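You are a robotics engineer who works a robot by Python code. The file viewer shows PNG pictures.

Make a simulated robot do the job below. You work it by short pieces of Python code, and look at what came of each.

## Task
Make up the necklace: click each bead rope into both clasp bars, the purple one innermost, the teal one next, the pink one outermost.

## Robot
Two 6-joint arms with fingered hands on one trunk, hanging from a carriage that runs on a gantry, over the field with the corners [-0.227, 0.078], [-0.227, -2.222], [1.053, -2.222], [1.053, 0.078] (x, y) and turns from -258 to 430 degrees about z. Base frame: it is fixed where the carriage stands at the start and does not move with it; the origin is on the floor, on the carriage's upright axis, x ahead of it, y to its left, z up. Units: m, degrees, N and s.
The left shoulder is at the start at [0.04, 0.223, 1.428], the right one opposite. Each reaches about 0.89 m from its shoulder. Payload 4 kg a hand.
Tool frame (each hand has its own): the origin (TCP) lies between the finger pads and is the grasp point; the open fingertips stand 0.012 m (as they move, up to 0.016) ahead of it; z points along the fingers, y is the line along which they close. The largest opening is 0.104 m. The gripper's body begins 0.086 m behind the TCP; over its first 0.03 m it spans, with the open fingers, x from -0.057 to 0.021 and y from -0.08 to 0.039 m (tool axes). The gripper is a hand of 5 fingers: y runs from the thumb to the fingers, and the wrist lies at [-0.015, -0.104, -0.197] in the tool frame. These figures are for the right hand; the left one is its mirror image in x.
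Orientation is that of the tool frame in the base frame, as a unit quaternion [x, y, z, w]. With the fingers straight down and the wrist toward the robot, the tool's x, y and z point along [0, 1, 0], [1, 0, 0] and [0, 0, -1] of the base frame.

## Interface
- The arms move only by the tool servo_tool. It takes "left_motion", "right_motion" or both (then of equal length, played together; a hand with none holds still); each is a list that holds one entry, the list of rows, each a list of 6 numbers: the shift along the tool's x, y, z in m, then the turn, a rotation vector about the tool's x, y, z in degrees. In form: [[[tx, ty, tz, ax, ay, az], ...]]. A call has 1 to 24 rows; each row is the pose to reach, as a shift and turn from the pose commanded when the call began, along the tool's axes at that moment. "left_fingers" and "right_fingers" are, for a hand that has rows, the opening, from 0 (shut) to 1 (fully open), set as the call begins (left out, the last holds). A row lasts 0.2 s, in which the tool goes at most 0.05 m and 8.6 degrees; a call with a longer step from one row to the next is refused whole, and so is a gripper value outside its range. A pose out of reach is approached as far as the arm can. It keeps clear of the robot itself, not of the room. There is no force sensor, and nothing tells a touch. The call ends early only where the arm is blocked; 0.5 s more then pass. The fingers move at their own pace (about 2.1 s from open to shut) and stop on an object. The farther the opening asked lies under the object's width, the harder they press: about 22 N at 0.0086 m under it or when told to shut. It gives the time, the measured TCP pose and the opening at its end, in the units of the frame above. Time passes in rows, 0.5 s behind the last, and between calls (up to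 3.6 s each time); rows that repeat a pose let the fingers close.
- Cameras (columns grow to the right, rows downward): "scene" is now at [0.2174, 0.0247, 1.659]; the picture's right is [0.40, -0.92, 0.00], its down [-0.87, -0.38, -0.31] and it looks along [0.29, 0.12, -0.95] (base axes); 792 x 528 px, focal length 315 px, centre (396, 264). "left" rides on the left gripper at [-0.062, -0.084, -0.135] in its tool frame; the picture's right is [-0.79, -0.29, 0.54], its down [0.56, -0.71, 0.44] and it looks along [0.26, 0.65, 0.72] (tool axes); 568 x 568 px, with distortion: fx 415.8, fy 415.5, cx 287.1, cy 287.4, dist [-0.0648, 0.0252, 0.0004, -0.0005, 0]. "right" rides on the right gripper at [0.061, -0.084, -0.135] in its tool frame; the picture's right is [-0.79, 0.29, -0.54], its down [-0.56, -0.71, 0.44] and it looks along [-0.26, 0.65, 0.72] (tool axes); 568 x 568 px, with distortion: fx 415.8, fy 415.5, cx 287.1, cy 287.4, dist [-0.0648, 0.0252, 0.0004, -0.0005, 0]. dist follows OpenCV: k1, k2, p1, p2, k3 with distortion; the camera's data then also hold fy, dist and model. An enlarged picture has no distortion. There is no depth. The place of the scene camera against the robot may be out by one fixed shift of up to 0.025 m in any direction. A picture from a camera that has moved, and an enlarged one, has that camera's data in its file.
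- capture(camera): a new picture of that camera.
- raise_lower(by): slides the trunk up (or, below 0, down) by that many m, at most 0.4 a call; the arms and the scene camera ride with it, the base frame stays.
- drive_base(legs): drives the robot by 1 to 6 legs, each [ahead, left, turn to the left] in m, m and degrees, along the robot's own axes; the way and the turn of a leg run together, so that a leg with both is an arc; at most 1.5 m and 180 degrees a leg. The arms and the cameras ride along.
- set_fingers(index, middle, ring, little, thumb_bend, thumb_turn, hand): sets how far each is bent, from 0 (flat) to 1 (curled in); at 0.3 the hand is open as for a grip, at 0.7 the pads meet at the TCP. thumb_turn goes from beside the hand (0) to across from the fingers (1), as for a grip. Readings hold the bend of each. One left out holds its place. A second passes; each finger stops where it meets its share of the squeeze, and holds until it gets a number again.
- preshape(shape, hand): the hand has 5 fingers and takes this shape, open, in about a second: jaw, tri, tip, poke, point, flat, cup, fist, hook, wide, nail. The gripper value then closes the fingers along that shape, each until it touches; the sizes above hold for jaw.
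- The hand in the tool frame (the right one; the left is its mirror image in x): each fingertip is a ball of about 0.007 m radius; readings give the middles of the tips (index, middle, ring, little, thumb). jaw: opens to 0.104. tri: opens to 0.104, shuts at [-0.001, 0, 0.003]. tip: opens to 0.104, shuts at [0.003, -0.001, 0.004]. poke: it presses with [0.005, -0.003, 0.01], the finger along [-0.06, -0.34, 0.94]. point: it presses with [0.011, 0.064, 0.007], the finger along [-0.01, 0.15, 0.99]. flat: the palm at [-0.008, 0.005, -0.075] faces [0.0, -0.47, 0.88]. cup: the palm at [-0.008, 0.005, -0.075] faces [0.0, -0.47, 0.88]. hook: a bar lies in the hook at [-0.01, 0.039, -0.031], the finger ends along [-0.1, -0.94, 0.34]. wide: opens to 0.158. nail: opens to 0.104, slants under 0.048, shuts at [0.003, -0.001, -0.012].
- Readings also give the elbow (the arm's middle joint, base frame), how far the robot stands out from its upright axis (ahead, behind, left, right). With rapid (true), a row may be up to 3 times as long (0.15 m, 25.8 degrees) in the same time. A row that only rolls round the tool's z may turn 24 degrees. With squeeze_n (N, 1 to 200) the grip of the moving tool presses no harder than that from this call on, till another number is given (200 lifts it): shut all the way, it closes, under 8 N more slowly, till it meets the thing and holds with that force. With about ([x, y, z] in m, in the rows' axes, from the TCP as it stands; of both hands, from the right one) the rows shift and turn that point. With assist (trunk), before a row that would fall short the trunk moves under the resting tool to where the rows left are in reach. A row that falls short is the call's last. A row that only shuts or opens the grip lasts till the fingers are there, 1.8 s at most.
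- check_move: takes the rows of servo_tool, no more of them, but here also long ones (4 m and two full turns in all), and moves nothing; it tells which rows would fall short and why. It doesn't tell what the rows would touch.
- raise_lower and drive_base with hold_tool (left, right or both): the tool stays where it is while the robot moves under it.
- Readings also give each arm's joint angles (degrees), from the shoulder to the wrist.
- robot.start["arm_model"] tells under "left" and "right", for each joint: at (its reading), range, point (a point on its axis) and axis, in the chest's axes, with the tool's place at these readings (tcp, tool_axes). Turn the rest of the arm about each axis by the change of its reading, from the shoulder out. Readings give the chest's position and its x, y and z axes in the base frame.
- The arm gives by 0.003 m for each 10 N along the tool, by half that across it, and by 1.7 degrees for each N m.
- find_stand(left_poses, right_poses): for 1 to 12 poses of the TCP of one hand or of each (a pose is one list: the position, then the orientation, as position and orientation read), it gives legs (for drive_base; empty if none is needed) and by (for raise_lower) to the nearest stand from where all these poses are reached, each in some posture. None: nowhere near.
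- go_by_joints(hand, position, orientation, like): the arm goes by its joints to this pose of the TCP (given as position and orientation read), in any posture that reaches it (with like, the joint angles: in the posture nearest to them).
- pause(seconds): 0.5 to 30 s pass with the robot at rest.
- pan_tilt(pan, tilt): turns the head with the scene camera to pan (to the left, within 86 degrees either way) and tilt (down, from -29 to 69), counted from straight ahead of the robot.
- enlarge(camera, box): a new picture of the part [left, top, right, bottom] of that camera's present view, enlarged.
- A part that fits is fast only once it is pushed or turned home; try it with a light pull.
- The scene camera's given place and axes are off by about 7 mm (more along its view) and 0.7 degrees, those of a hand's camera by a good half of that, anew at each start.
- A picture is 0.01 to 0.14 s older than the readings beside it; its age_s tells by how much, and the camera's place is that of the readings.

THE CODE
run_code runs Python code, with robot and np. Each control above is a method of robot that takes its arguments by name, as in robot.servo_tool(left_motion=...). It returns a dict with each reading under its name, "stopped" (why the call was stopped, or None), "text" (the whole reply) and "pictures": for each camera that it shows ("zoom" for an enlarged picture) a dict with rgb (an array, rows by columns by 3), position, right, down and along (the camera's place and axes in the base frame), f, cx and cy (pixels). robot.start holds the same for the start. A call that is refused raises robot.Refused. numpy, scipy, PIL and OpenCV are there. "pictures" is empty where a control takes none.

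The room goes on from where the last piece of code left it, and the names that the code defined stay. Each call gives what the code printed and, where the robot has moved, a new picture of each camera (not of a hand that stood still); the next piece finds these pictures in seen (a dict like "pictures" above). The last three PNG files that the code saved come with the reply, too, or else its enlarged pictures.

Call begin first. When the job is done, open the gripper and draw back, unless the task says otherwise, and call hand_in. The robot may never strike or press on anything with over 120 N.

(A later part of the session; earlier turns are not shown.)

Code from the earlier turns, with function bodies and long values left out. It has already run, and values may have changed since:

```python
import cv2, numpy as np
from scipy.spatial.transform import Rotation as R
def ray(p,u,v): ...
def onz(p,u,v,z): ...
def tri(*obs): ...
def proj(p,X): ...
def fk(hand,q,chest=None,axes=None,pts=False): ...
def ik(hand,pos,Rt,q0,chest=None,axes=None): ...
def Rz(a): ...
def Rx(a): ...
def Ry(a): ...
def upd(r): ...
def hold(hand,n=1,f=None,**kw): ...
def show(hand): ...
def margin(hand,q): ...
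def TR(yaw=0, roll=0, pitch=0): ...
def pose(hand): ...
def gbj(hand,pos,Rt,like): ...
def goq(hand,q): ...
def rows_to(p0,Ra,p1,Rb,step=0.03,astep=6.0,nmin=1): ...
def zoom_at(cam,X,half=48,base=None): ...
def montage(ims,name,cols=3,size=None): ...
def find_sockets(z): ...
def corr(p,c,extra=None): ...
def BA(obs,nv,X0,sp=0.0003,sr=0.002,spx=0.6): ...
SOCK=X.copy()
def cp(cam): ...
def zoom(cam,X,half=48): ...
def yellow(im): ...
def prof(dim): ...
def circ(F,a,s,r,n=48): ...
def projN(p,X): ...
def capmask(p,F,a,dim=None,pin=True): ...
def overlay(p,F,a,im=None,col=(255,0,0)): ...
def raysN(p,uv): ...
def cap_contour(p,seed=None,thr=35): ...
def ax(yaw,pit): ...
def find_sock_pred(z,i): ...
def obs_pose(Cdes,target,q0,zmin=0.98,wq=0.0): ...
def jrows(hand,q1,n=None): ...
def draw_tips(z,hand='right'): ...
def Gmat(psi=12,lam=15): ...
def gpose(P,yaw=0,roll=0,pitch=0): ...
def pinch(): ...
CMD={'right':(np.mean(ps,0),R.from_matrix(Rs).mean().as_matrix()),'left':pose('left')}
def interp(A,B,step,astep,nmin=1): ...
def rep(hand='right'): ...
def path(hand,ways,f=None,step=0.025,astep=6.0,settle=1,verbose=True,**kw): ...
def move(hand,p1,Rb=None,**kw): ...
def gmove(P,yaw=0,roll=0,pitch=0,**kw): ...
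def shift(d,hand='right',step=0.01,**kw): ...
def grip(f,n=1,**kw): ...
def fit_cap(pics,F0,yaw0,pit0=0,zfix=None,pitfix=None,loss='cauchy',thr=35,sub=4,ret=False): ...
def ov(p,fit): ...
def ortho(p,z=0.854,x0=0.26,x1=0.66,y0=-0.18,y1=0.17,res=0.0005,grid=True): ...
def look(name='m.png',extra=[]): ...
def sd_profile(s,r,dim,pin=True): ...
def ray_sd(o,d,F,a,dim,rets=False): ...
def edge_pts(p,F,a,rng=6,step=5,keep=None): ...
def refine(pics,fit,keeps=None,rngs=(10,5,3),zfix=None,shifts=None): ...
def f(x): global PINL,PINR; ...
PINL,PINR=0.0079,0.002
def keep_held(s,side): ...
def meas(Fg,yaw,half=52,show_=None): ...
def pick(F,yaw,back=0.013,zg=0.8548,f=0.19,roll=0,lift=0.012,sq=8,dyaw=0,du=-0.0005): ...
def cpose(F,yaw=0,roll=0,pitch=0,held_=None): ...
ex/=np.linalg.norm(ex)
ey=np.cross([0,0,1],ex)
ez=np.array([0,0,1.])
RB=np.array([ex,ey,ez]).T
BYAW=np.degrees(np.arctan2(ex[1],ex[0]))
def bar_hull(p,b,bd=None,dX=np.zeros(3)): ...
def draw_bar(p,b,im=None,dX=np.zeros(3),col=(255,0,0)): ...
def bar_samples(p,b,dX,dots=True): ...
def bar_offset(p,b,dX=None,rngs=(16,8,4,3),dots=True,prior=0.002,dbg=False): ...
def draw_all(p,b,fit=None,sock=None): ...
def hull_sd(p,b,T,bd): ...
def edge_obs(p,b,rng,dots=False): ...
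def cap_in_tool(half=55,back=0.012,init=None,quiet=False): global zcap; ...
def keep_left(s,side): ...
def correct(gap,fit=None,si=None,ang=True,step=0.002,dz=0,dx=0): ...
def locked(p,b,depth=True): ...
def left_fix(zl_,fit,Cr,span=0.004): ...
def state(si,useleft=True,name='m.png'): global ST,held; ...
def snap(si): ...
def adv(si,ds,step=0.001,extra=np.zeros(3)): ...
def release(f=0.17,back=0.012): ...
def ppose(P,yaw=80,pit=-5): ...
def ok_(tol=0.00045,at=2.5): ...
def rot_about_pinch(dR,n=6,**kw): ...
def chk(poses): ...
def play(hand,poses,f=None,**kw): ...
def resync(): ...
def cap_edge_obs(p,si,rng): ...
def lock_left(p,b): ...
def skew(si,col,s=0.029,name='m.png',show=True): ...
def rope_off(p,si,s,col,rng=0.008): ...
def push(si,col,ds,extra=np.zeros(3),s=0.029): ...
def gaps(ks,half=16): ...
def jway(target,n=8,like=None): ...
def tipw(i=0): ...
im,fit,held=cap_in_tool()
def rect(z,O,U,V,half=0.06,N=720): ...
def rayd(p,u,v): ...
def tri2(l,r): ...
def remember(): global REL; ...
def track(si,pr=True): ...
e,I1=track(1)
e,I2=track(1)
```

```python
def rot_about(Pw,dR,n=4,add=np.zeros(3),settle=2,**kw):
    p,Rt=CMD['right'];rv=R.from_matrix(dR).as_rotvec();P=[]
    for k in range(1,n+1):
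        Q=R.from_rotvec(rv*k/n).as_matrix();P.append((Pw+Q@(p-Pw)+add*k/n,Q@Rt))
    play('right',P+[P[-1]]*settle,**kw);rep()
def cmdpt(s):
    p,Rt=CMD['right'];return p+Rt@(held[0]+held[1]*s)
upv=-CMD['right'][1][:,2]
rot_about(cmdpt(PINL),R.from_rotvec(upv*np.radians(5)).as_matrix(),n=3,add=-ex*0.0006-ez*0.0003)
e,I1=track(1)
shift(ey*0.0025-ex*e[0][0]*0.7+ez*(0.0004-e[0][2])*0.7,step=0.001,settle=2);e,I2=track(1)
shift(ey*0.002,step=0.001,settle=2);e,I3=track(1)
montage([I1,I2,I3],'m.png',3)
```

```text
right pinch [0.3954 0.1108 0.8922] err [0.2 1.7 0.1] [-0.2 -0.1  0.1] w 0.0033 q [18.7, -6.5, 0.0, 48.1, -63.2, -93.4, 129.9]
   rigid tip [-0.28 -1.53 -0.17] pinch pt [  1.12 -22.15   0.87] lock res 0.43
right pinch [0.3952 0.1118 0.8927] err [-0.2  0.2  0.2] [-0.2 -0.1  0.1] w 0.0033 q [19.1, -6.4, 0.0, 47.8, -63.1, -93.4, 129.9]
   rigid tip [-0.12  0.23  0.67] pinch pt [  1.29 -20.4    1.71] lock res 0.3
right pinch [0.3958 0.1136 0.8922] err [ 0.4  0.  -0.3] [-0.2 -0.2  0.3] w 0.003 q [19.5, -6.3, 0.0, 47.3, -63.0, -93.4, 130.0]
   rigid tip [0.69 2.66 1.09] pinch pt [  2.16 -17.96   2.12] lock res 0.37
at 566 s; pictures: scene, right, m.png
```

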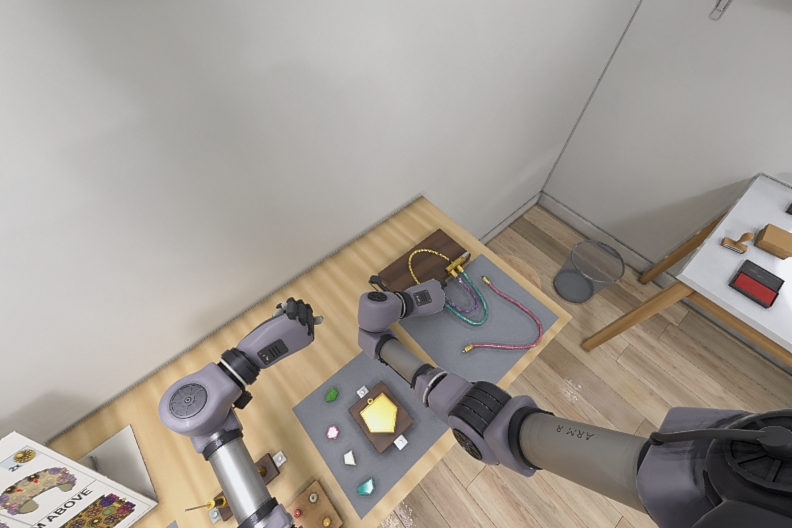

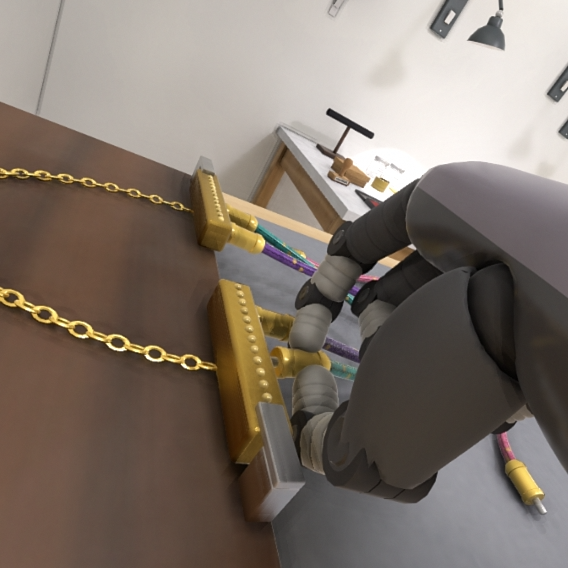

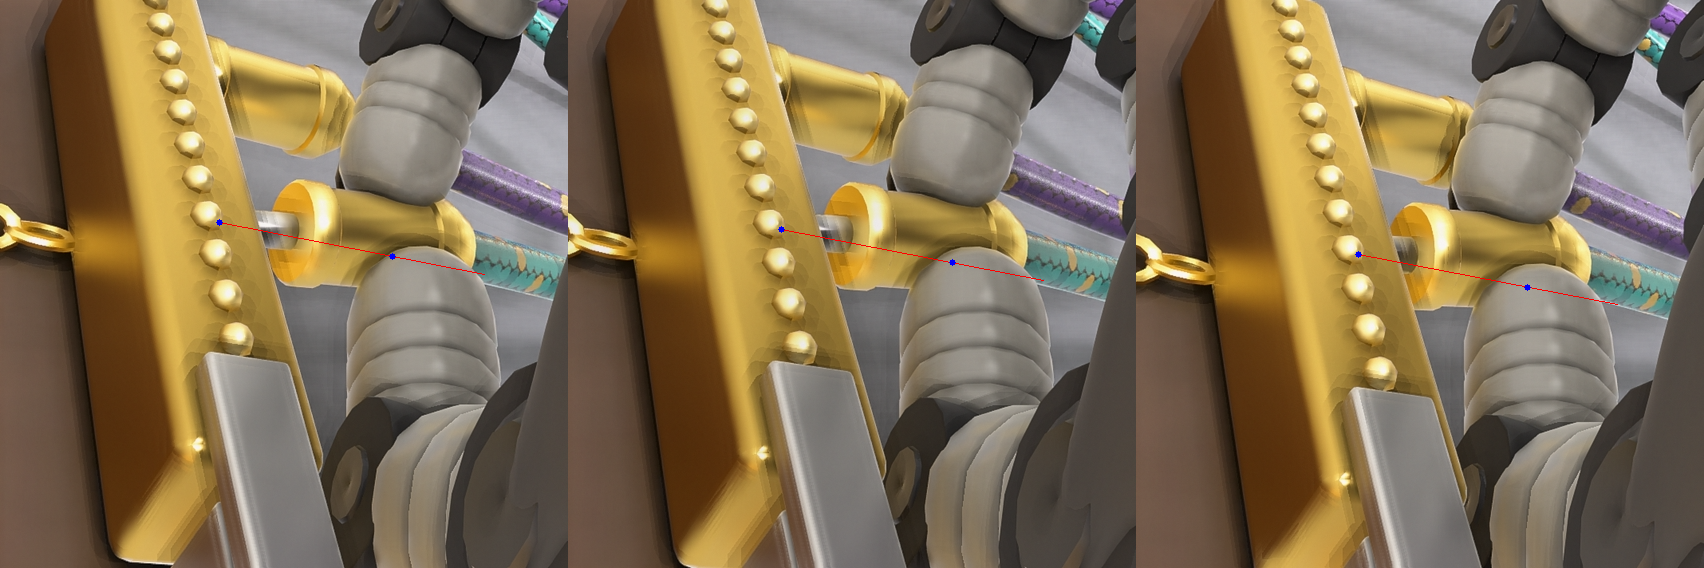

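```python
shift(-ex*e[1][0]*0.9+ez*(0.0004-e[1][2])*0.9+ey*0.0005,step=0.0008,settle=2);e,I1=track(1)
rot_about(cmdpt(-0.0128),R.from_rotvec(upv*np.radians(5)).as_matrix(),n=5,add=ey*0.0005-ex*e[1][0]*0.6+ez*(0.0004-e[1][2])*0.6)
e,I2=track(1)
montage([I1,I2],'m.png',2)
```

```text
right pinch [0.3932 0.1141 0.89  ] err [-0.3  0.  -0.9] [-0.1 -0.1  0.3] w 0.0033 q [19.7, -6.5, 0.0, 46.4, -63.1, -93.2, 130.7]
   rigid tip [-1.37  2.8  -1.5 ] pinch pt [  0.1  -17.82  -0.51] lock res 0.29
right pinch [0.3927 0.1135 0.8916] err [-0.8 -1.3  0.1] [-0.  -0.1  0.2] w 0.0033 q [17.8, -6.6, 0.0, 49.1, -65.1, -91.0, 125.8]
   rigid tip [-2.69  2.28 -1.13] pinch pt [  0.36 -18.12   0.63] lock res 0.31
at 569 s; pictures: scene, right, m.png
```

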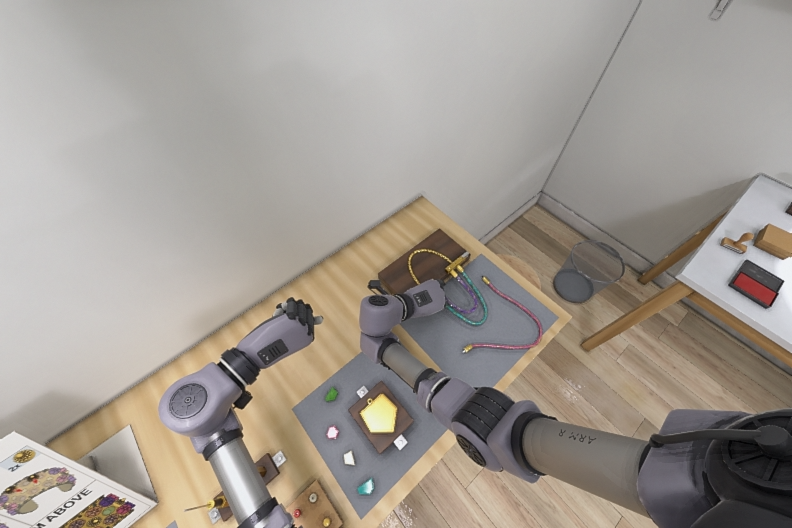

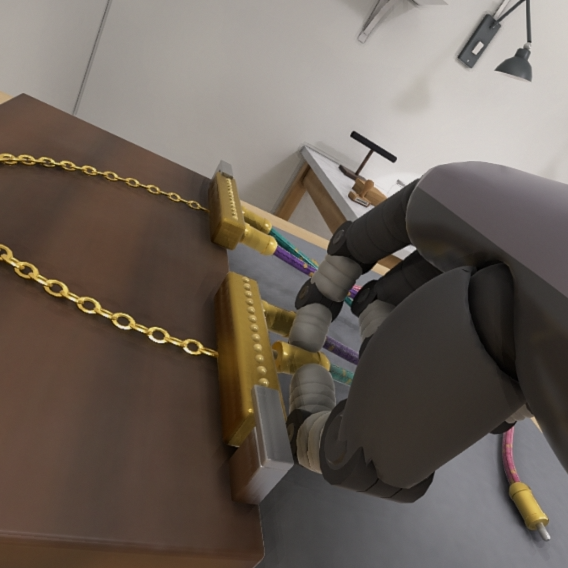

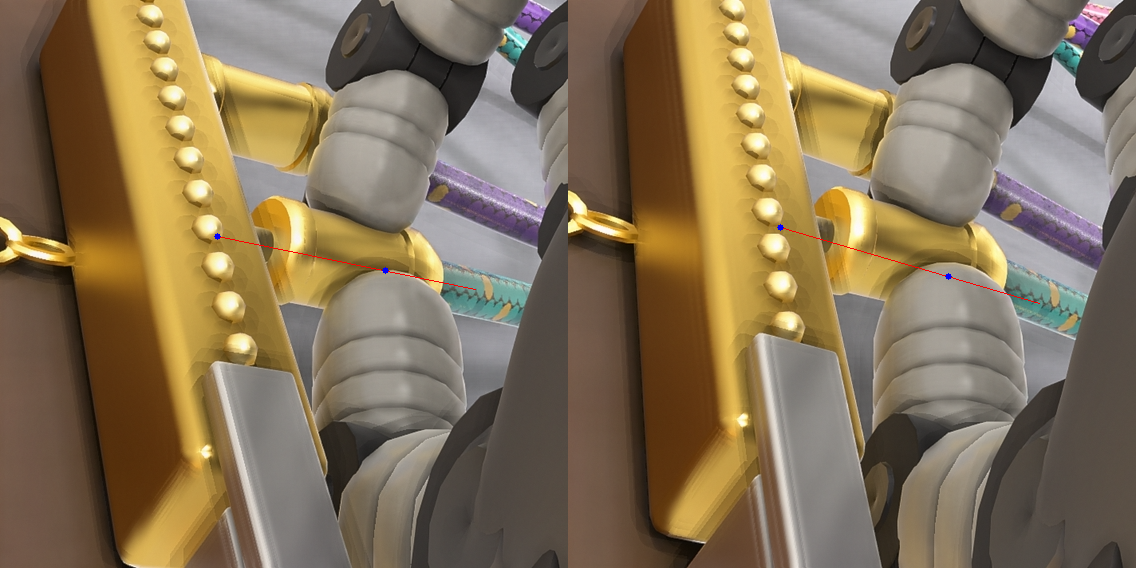

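```python
def cor(e,g=0.7,dz=0.0004): return -ex*e[1][0]*g+ez*(dz-e[1][2])*g
rot_about(cmdpt(-0.0128),R.from_rotvec(upv*np.radians(4)).as_matrix(),n=4,add=ey*0.001+cor(e))
e,I1=track(1)
shift(ey*0.002+cor(e),step=0.001,settle=2);e,I2=track(1)
shift(ey*0.002+cor(e),step=0.001,settle=2);e,I3=track(1)
montage([I1,I2,I3],'m.png',3)
```

```text
right pinch [0.3934 0.1143 0.8905] err [ 0.1 -1.7 -0.9] [ 0.2 -0.2 -0. ] w 0.0033 q [16.6, -6.5, 0.0, 50.7, -66.6, -89.1, 122.5]
   rigid tip [-3.67  2.78 -1.06] pinch pt [  0.56 -17.35   1.24] lock res 0.29
right pinch [0.3947 0.1166 0.892 ] err [ 1.8 -1.4  1.2] [ 0.2 -0.2 -0. ] w 0.0037 q [16.8, -6.5, 0.0, 50.4, -66.5, -89.1, 122.7]
   rigid tip [-3.42  3.59 -1.49] pinch pt [  0.8  -16.54   0.81] lock res 0.3
right pinch [0.3951 0.117  0.8901] err [ 2.8 -3.  -0.4] [ 0.2 -0.2 -0. ] w 0.0037 q [17.1, -6.5, 0.0, 49.9, -66.5, -89.1, 122.9]
   rigid tip [-3.85  4.24 -2.07] pinch pt [  0.37 -15.89   0.23] lock res 0.46
at 572 s; pictures: scene, right, m.png
```

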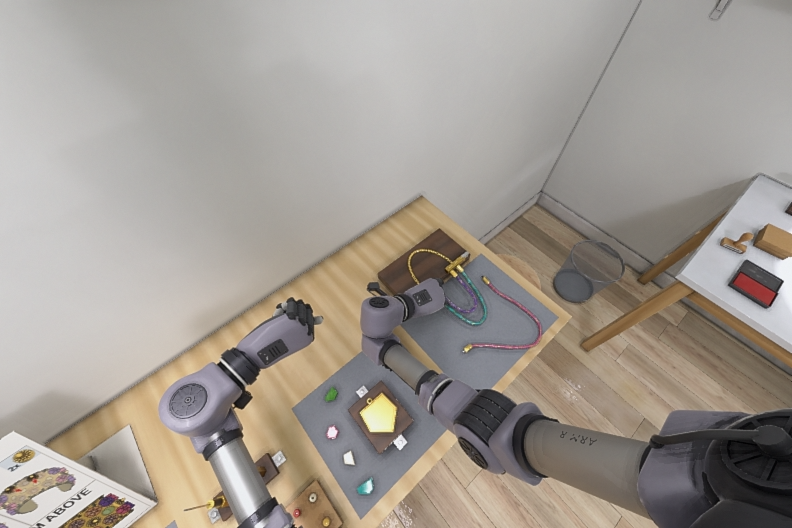

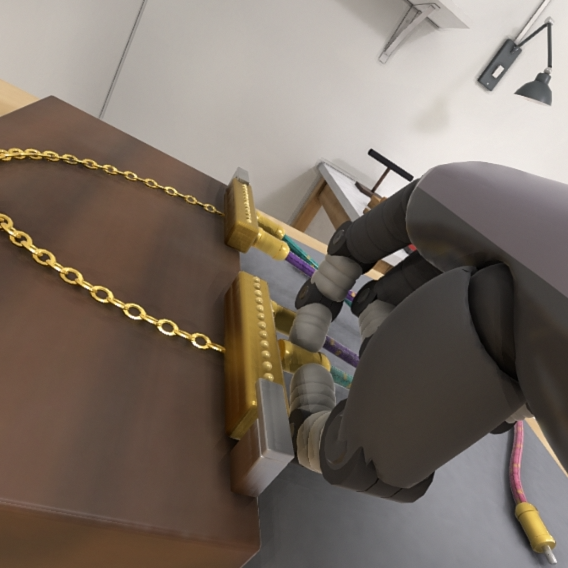

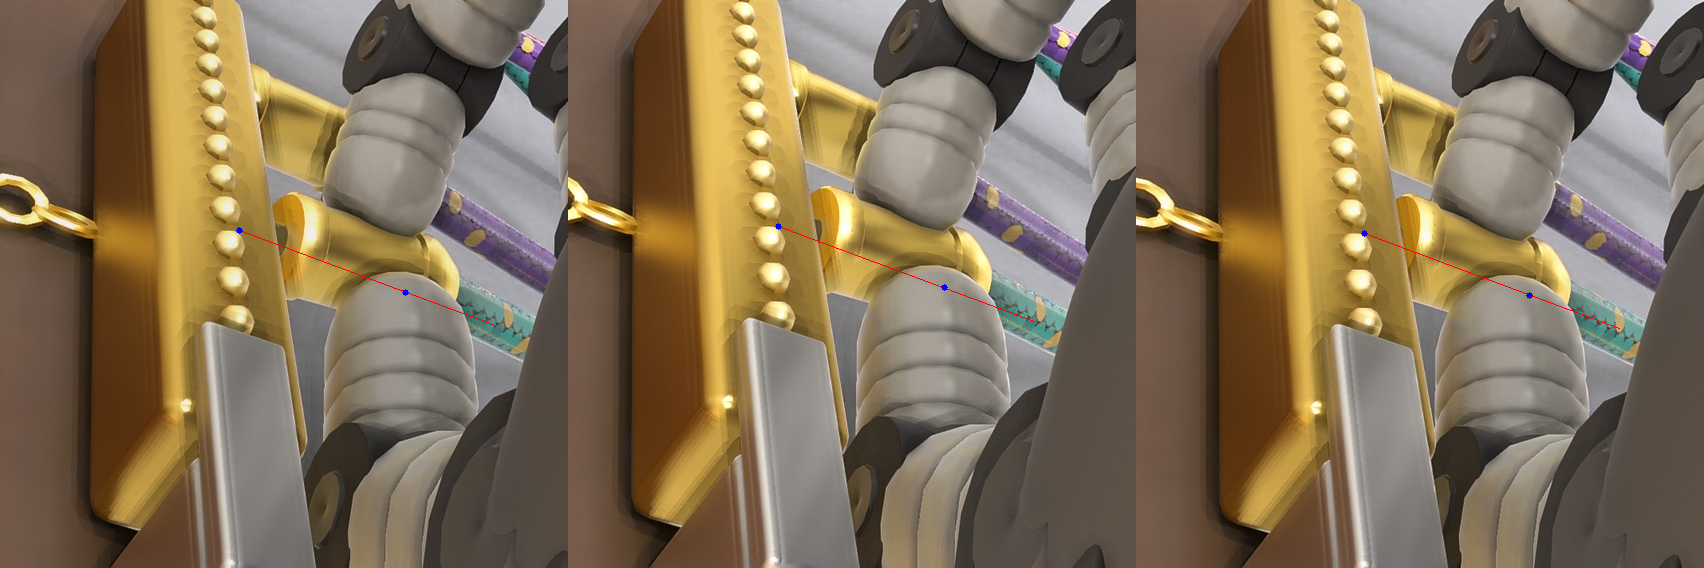

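```python
def track(si,col=None,s=0.029,pr=True):
    b=si//3;zr_=locked(zoom('right',SOCK[si]-ey*0.004+ez*0.008,110),b);Rt=pose('right')[1];C=zr_['position']
    F=C+Rt@REL[0];a=Rt@REL[1];Pp=C+Rt@REL[2]
    e=[(F+a*PINL-SOCK[si])@RB,(Pp-SOCK[si])@RB,None]
    I=zr_['rgb'].copy();a_=projN(zr_,np.array([SOCK[si],SOCK[si]-ey*0.035]))
    txt=''
    if col:
        o,n,uv=rope_off(zr_,si,s,col,rng=0.006)
        if o is not None: e[2]=(o[0],n);txt='rope off %.2f w %.1f n %s'%(o[0]*1000,o[1]*1000,np.round([n@ex,n@ez],2))
    if pr: print('   rigid tip',(e[0]*1000).round(2),'pinch pt',(e[1]*1000).round(2),'lock res',round(zr_['res'],2),txt)
    u,v=np.clip(proj(zr_,SOCK[si]-ey*0.012).astype(int),142,426);o_=np.array([u-142,v-142])
    I=cv2.resize(I[v-142:v+142,u-142:u+142],None,fx=2,fy=2,interpolation=cv2.INTER_CUBIC);Q=lambda X:tuple(((proj(zr_,X)-o_)*2).astype(int))
    cv2.line(I,Q(SOCK[si]),Q(SOCK[si]-ey*0.035),(255,0,0),1)
    m=capmask(zr_,SOCK[si],ey,pin=False);cm=max(cv2.findContours(m,cv2.RETR_EXTERNAL,cv2.CHAIN_APPROX_NONE)[0],key=len)
    cv2.polylines(I,[((cm-o_)*2+1).astype(np.int32)],True,(0,0,255),1)
    return e,I
uu=np.cross(ey,upv);print(uu)
e,I0=track(1,'teal')
shift(-ey*0.0012-uu*0.0016,step=0.001,settle=2);e,I1=track(1,'teal')
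shift(ey*0.0015,step=0.001,settle=2);e,I2=track(1,'teal')
montage([I0,I1,I2],'m.png',3)
```

```text
[ 0.9038 -0.0036  0.4275]
   rigid tip [-3.82  4.23 -2.09] pinch pt [  0.41 -15.9    0.22] lock res 0.48 rope off 0.98 w 3.6 n [0.59 0.81]
right pinch [0.3939 0.1164 0.8905] err [ 3.  -2.4  0.6] [ 0.1 -0.1 -0.1] w 0.0038 q [17.0, -6.6, 0.0, 49.9, -66.6, -89.1, 123.0]
   rigid tip [-4.64  4.64 -2.46] pinch pt [ -0.41 -15.49  -0.14] lock res 0.49 rope off 0.34 w 2.9 n [0.58 0.81]
right pinch [0.3938 0.1169 0.8902] err [ 2.9 -3.4  0.3] [ 0.1 -0.3  0. ] w 0.0039 q [17.3, -6.6, 0.0, 49.5, -66.5, -89.1, 123.1]
   rigid tip [-4.54  5.11 -2.57] pinch pt [ -0.3  -15.01  -0.23] lock res 0.3 rope off 0.11 w 3.7 n [0.58 0.81]
at 574 s; pictures: scene, m.png
```

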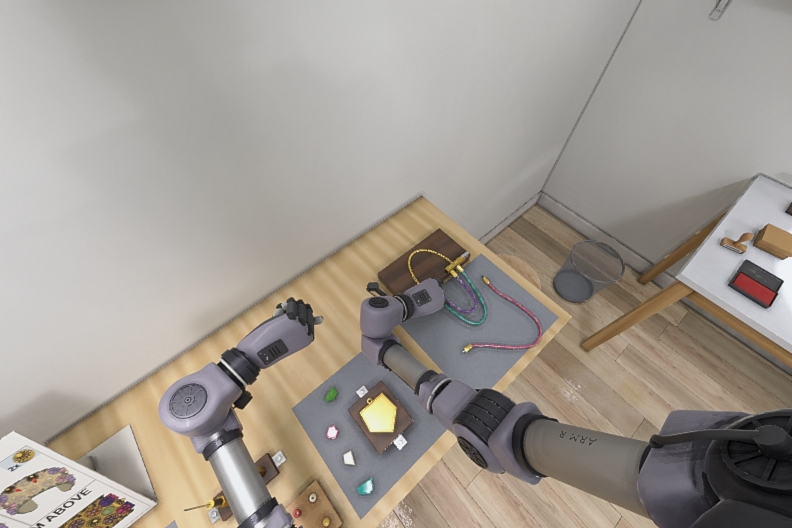

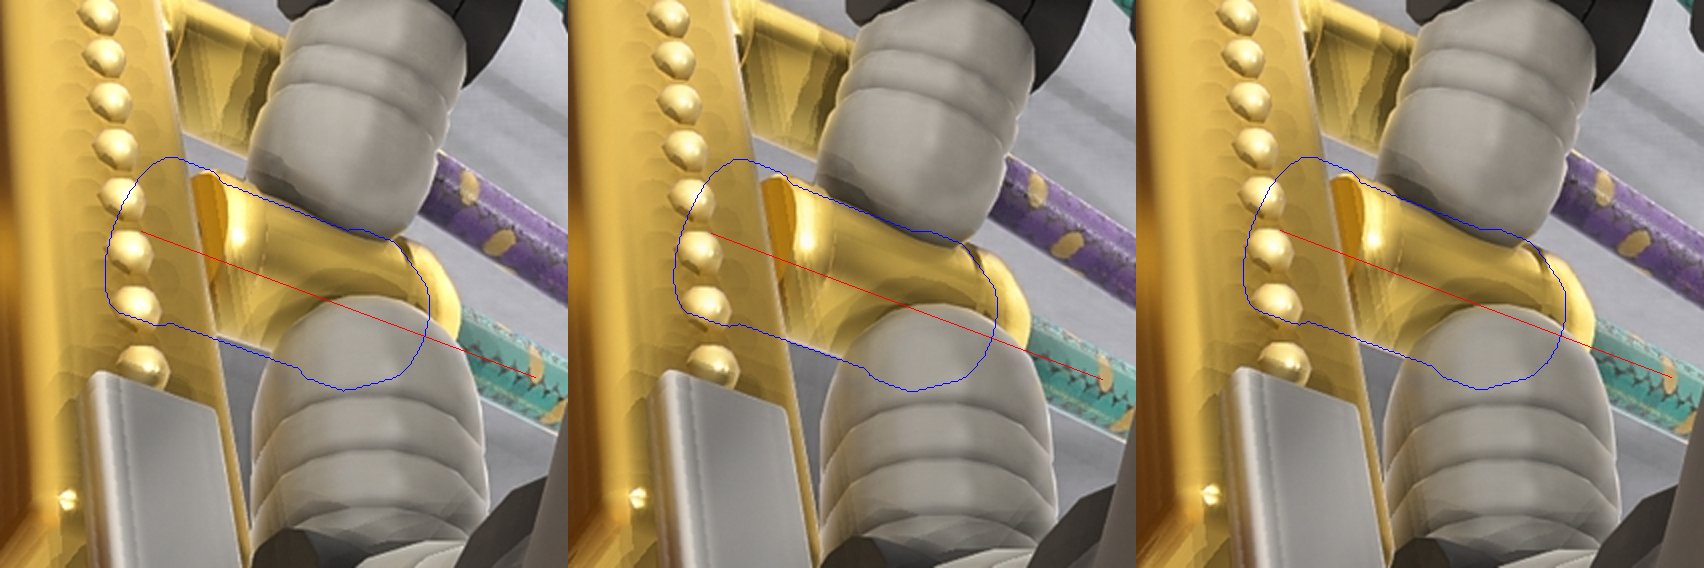

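```python
dv=np.array([0.81,0,-0.58])
shift(-dv*0.0013,step=0.0007,settle=2);e,I0=track(1,'teal')
zs=zoom('scene',SOCK[1],44)
shift(dv*0.0026,step=0.0007,settle=2);e,I1=track(1,'teal')
montage([I0,I1,zs['rgb'],zoom('right',SOCK[1]-ex*0.03-ey*0.005,100)['rgb']],'m.png',2)
```

```text
right pinch [0.3918 0.1189 0.8913] err [ 2.  -1.4  0.7] [ 0.1 -0.3  0. ] w 0.0039 q [17.5, -6.7, 0.0, 49.4, -66.7, -89.2, 123.1]
   rigid tip [-5.77  6.72 -1.39] pinch pt [ -1.53 -13.4    0.96] lock res 0.45 rope off -0.22 w 3.9 n [0.58 0.81]
right pinch [0.3939 0.1192 0.8911] err [ 2. -1.  2.] [ 0.2 -0.3  0. ] w 0.004 q [17.4, -6.5, 0.0, 49.2, -66.5, -88.9, 123.2]
   rigid tip [-4.69  6.87 -2.79] pinch pt [ -0.44 -13.26  -0.49] lock res 0.43 rope off -1.50 w 4.5 n [0.58 0.82]
at 576 s; pictures: scene, m.png
```

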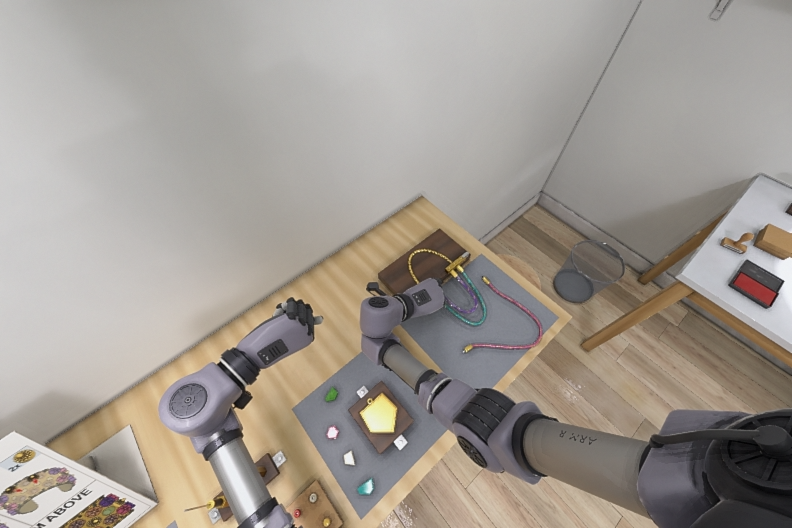

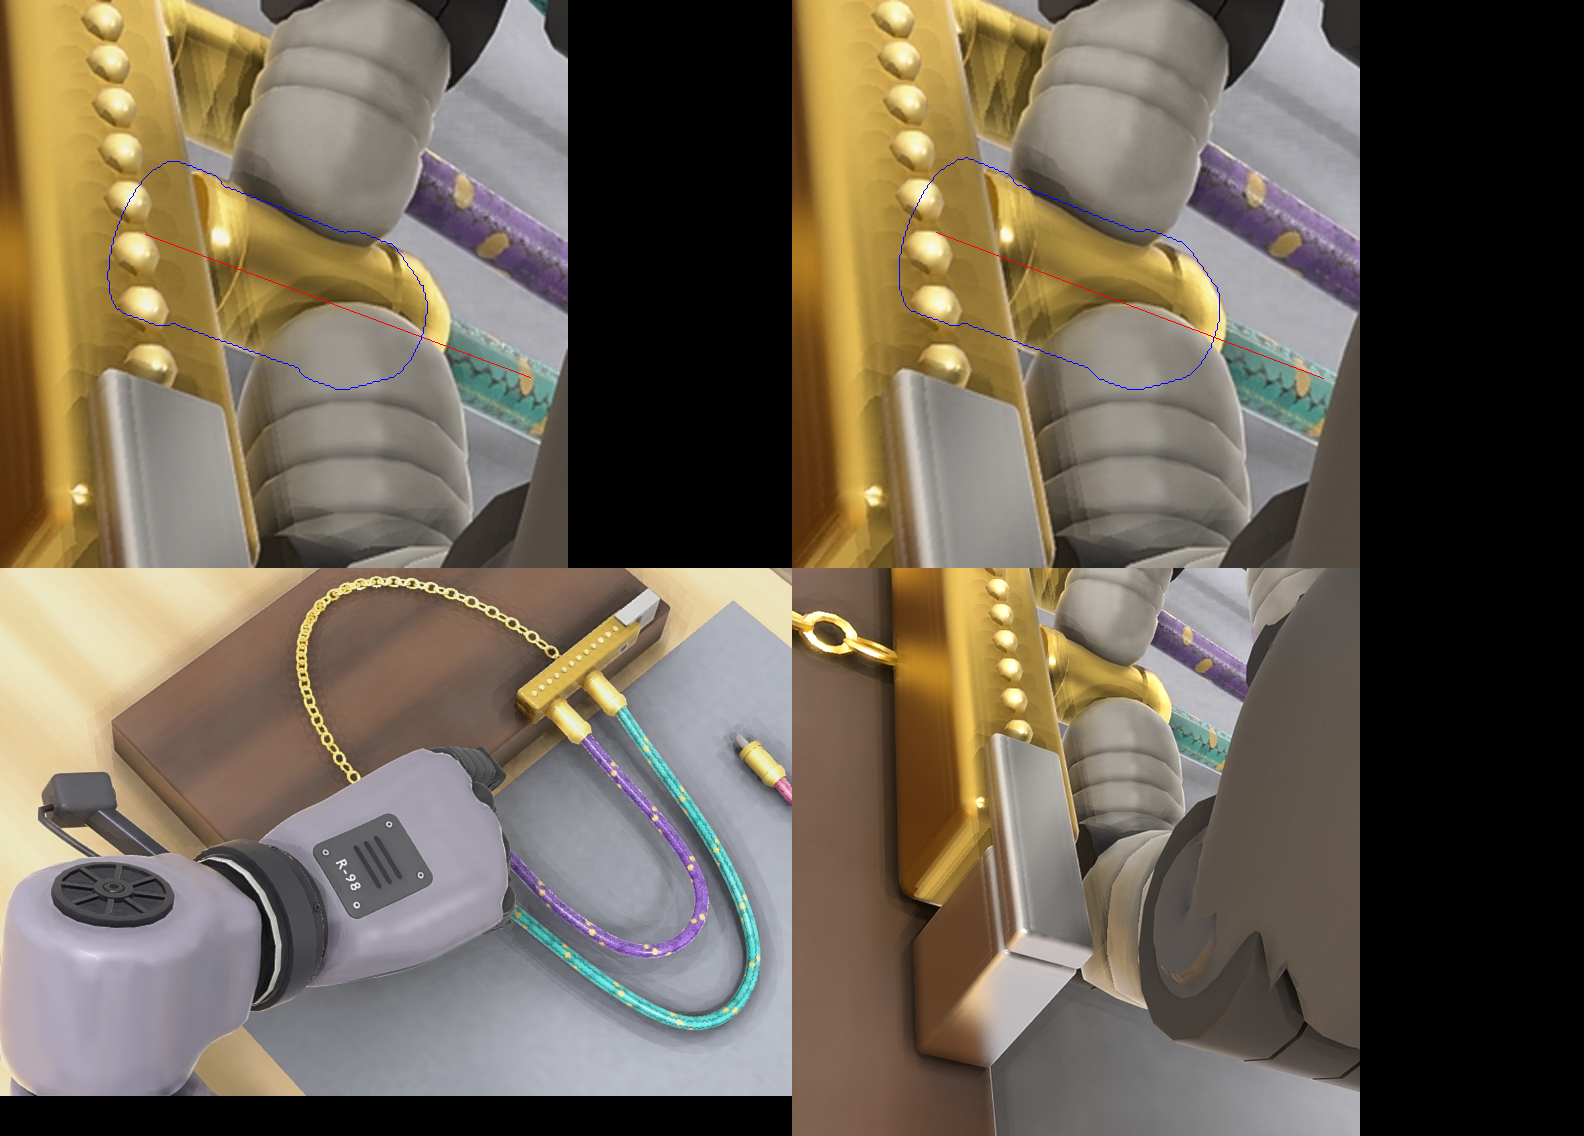

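```python
shift(-dv*0.0024+ez*0.0003,step=0.0008,settle=2);e,I0=track(1,'teal')
shift(ey*0.0018,step=0.001,settle=2);e,I1=track(1,'teal')
shift(ey*0.0016,step=0.001,settle=2);e,I2=track(1,'teal')
montage([I0,I1,I2],'m.png',3)
```

```text
right pinch [0.3925 0.1209 0.8923] err [2.5 0.6 1.5] [ 0.2 -0.2  0. ] w 0.004 q [17.4, -6.7, 0.0, 49.4, -66.6, -89.2, 123.0]
   rigid tip [-5.73  7.2  -1.23] pinch pt [ -1.48 -12.93   1.09] lock res 0.42 rope off -0.45 w 4.6 n [0.58 0.81]
right pinch [0.392  0.1203 0.8921] err [ 2.  -1.8  1.3] [ 0.2 -0.2  0. ] w 0.0038 q [17.8, -6.7, 0.0, 48.9, -66.6, -89.2, 123.2]
   rigid tip [-6.27  8.34 -1.64] pinch pt [ -2.02 -11.79   0.68] lock res 0.4 rope off -1.27 w 4.7 n [0.58 0.81]
right pinch [0.3912 0.122  0.8906] err [ 1.2 -1.7 -0.2] [ 0.2 -0.2  0. ] w 0.0038 q [18.1, -6.7, 0.0, 48.4, -66.6, -89.1, 123.4]
   rigid tip [-5.71  9.9  -1.8 ] pinch pt [ -1.46 -10.23   0.52] lock res 0.43 rope off -1.20 w 4.8 n [0.58 0.81]
at 579 s; pictures: scene, m.png
```

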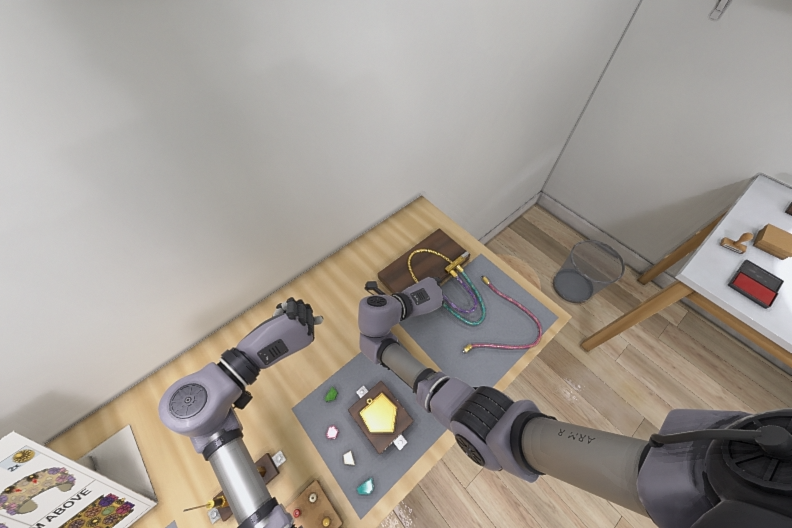

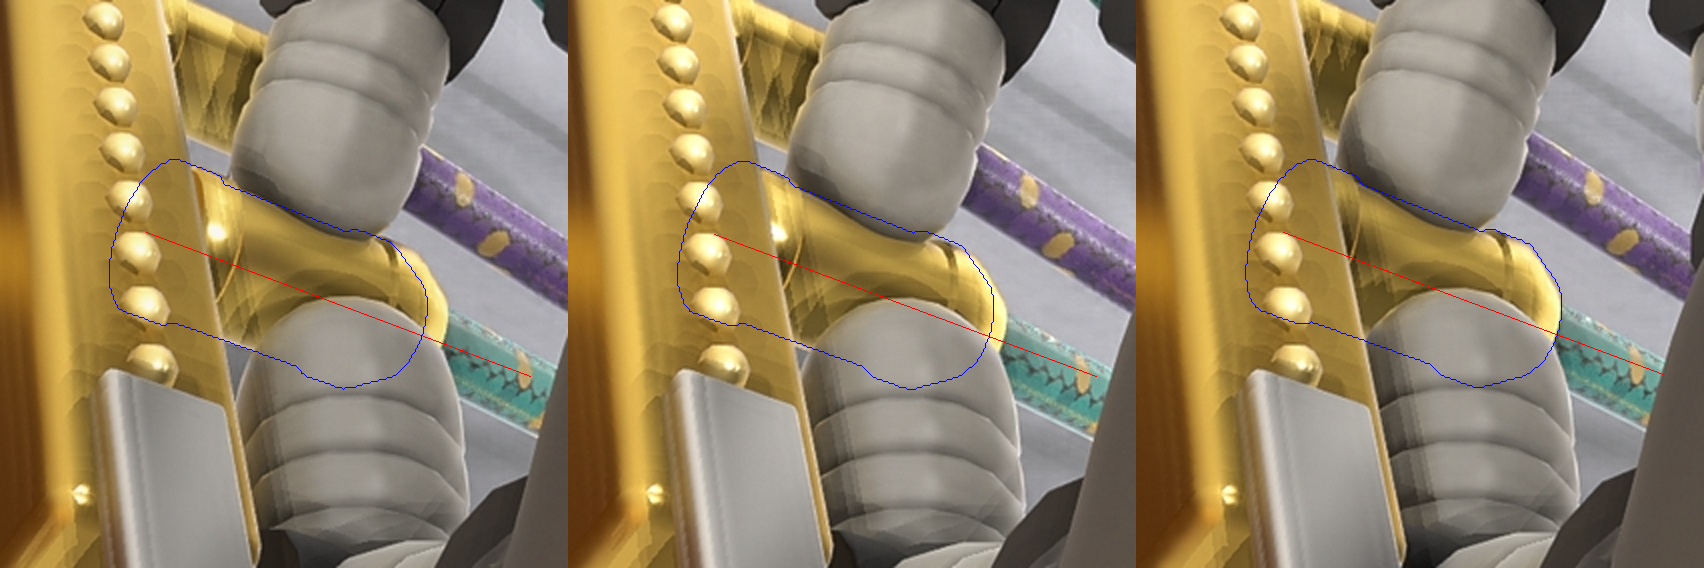

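```python
shift(ey*0.002+ex*0.0003+ez*0.0003,step=0.001,settle=2);e,I0=track(1,'teal')
shift(-ey*0.0042+ex*0.0005,step=0.0012,settle=2);e,I1=track(1,'teal')
shift(-ey*0.0022,step=0.001,settle=2);e,I2=track(1,'teal')
montage([I0,I1,I2],'m.png',3)
```

```text
right pinch [0.3929 0.1222 0.8906] err [ 2.6 -3.5 -0.5] [ 0.2 -0.2  0. ] w 0.0035 q [18.3, -6.7, 0.0, 48.2, -66.6, -89.1, 123.4]
   rigid tip [-5.84 10.5  -1.38] pinch pt [-1.59 -9.63  0.93] lock res 0.35 rope off -1.27 w 4.8 n [0.58 0.81]
right pinch [0.3918 0.1215 0.8928] err [ 1.  -0.   1.7] [ 0.2 -0.1  0. ] w 0.0032 q [17.7, -6.7, 0.0, 49.0, -66.6, -89.0, 123.2]
   rigid tip [-6.18  9.16 -1.27] pinch pt [ -1.92 -10.96   1.03] lock res 0.38 rope off -1.16 w 4.7 n [0.58 0.81]
right pinch [0.3924 0.1208 0.8919] err [1.6 1.6 0.8] [ 0.4 -0.2  0.2] w 0.0032 q [17.5, -6.7, 0.0, 49.3, -66.6, -89.0, 123.1]
   rigid tip [-5.98  9.11 -1.18] pinch pt [ -1.65 -11.01   1.06] lock res 0.31 rope off -1.24 w 4.7 n [0.58 0.81]
at 583 s; pictures: scene, m.png
```

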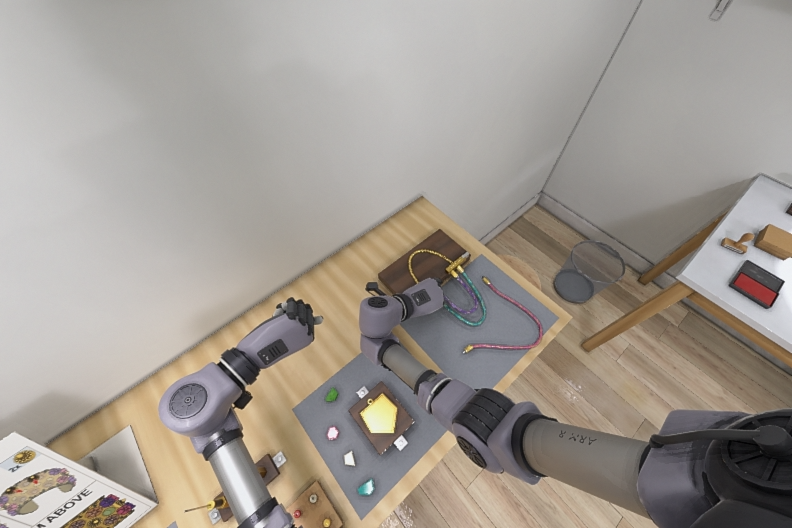

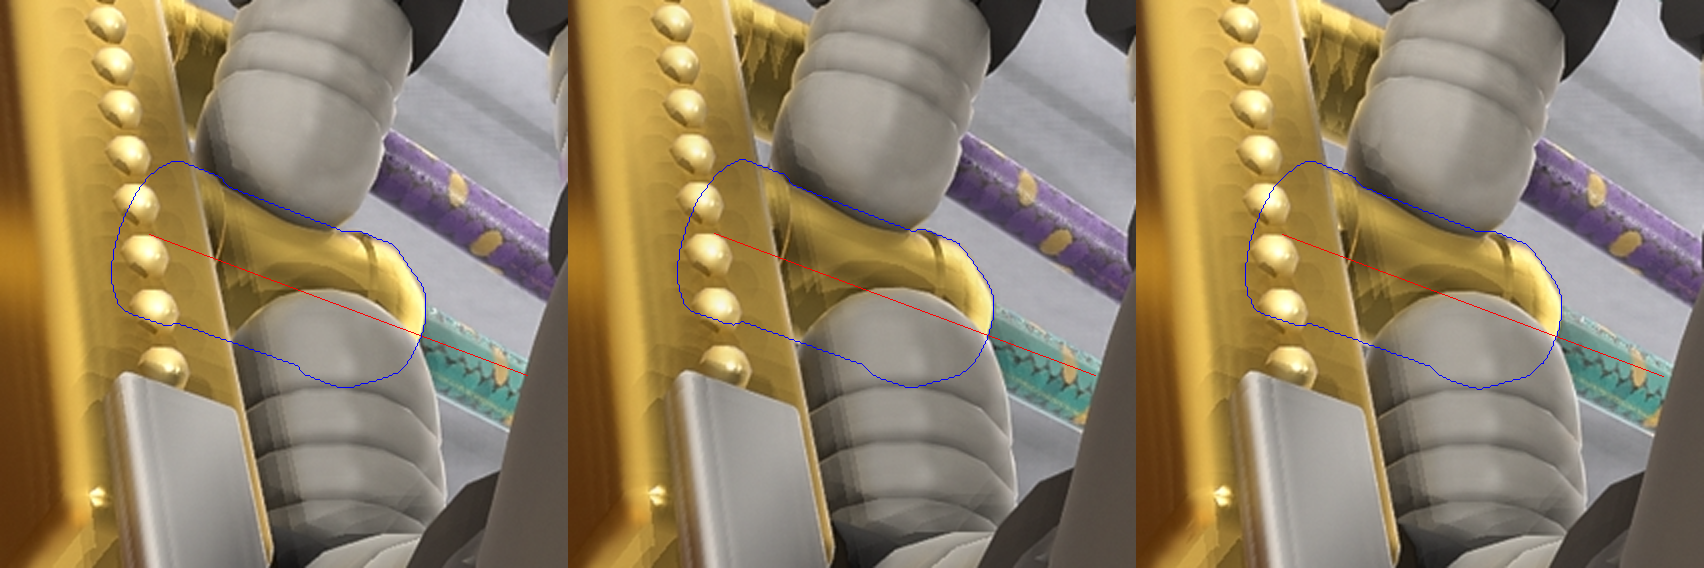

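```python
shift(ey*0.0003,verbose=False)
release(f=0.16)
path('right',[gpose((0.45,0.06,0.95),0,10)],step=0.015,settle=2)
A=gaps([4,2,1]);montage(A,'m.png',3);look('n.png')
```

```text
right pinch [0.3903 0.1216 0.891 ] err [-0.5  0.5 -0.1] [ 0.1 -0.   0.1] w 0.0165 q [17.7, -6.8, 0.0, 49.0, -66.6, -89.1, 123.1]
  tips [[6.3, 15.1, -11.5], [0.1, -16.2, -12.6]]
right pinch [0.379  0.0921 0.9573] err [ 1.1  1.7 -0.9] [ 0.2 -0.2  0.2] w 0.0165 q [9.8, -9.8, 0.0, 71.7, -70.3, -95.0, 109.4]
right pinch [0.4513 0.0613 0.9513] err [1.3 1.2 1.3] [-0.2 -0.1  0.1] w 0.0165 q [7.5, 11.2, 0.0, 92.7, -16.0, -108.8, 98.1]
at 592 s; pictures: scene, right, m.png, n.png
```

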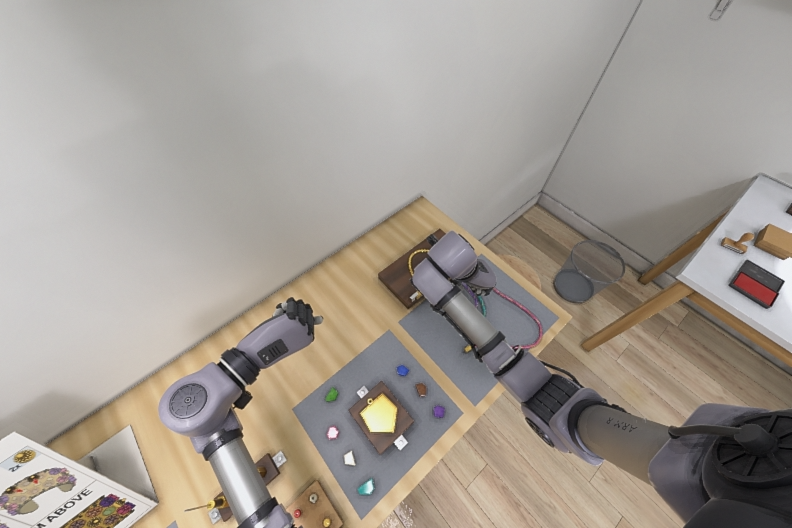

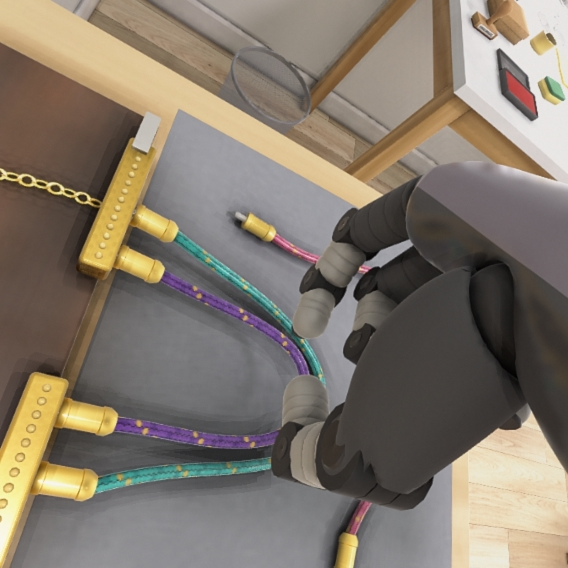

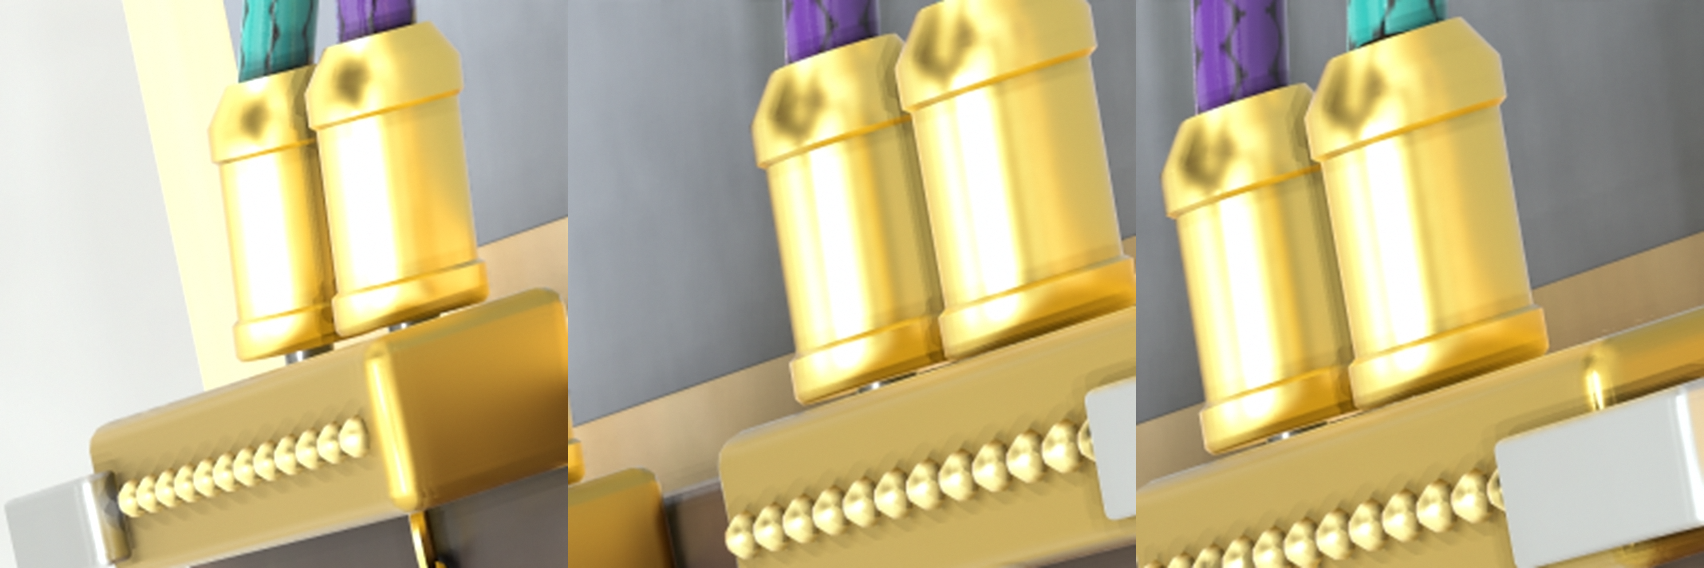

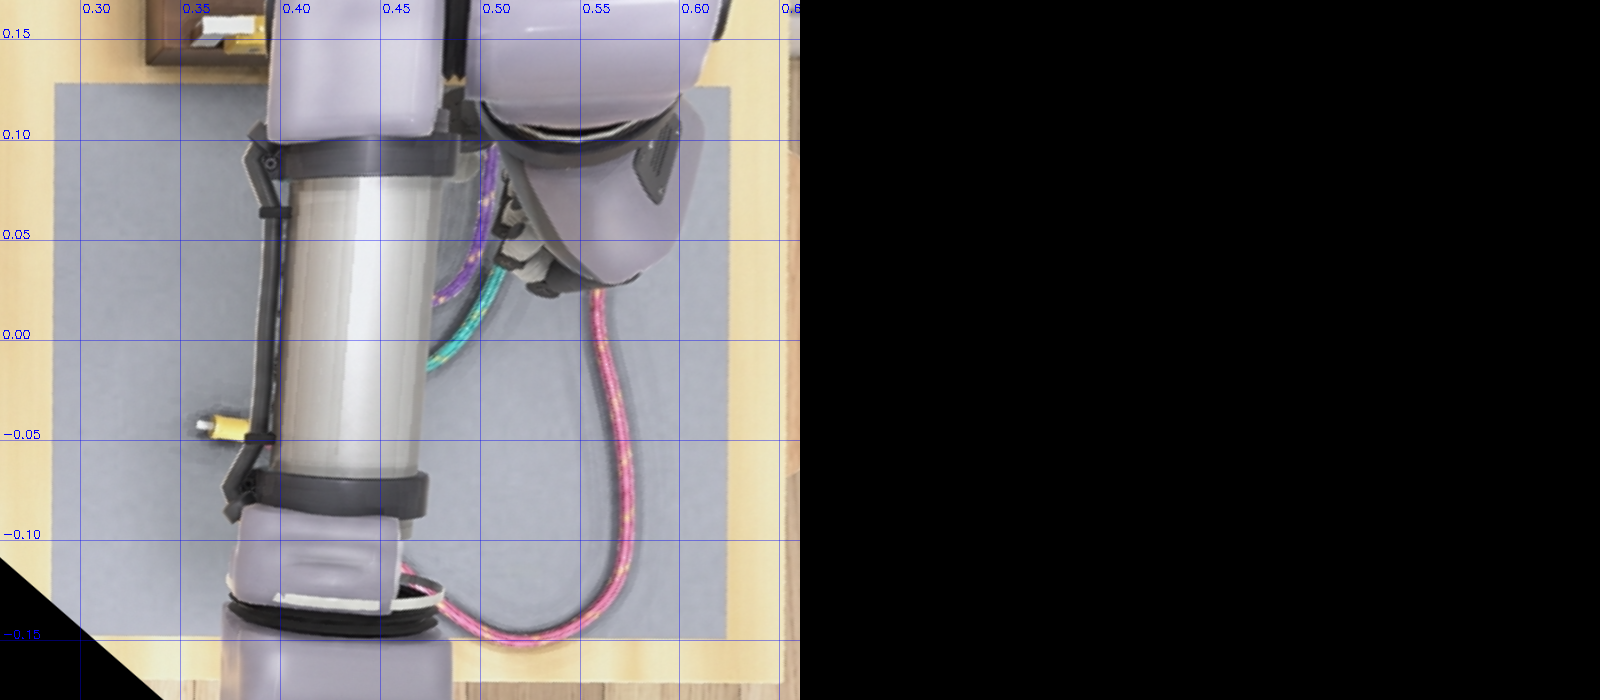

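```python
SEATED=[1,2,3]
def box_for(X,half):
    u,v=proj(cp('left'),X);return [int(u-half),int(v-half),int(u+half),int(v+half)]
BR=box_for(SOCK[3]-ey*0.007+ex*0.012,24);BL=box_for(SOCK[2]-ey*0.007-ex*0.012,28)
def shots(): return [robot.enlarge(camera='left',box=b)['pictures']['zoom']['rgb'] for b in (BR,BL)]
S0=shots()
for i in range(4): upd(robot.pause(seconds=30))
S1=shots()
D=[np.clip(128+2*(a.astype(int)-b.astype(int)),0,255).astype(np.uint8) for a,b in zip(S1,S0)]
montage([S0[0],S1[0],D[0],S0[1],S1[1],D[1]],'m.png',3)
```

```text
at 712 s; pictures: scene, m.png
```

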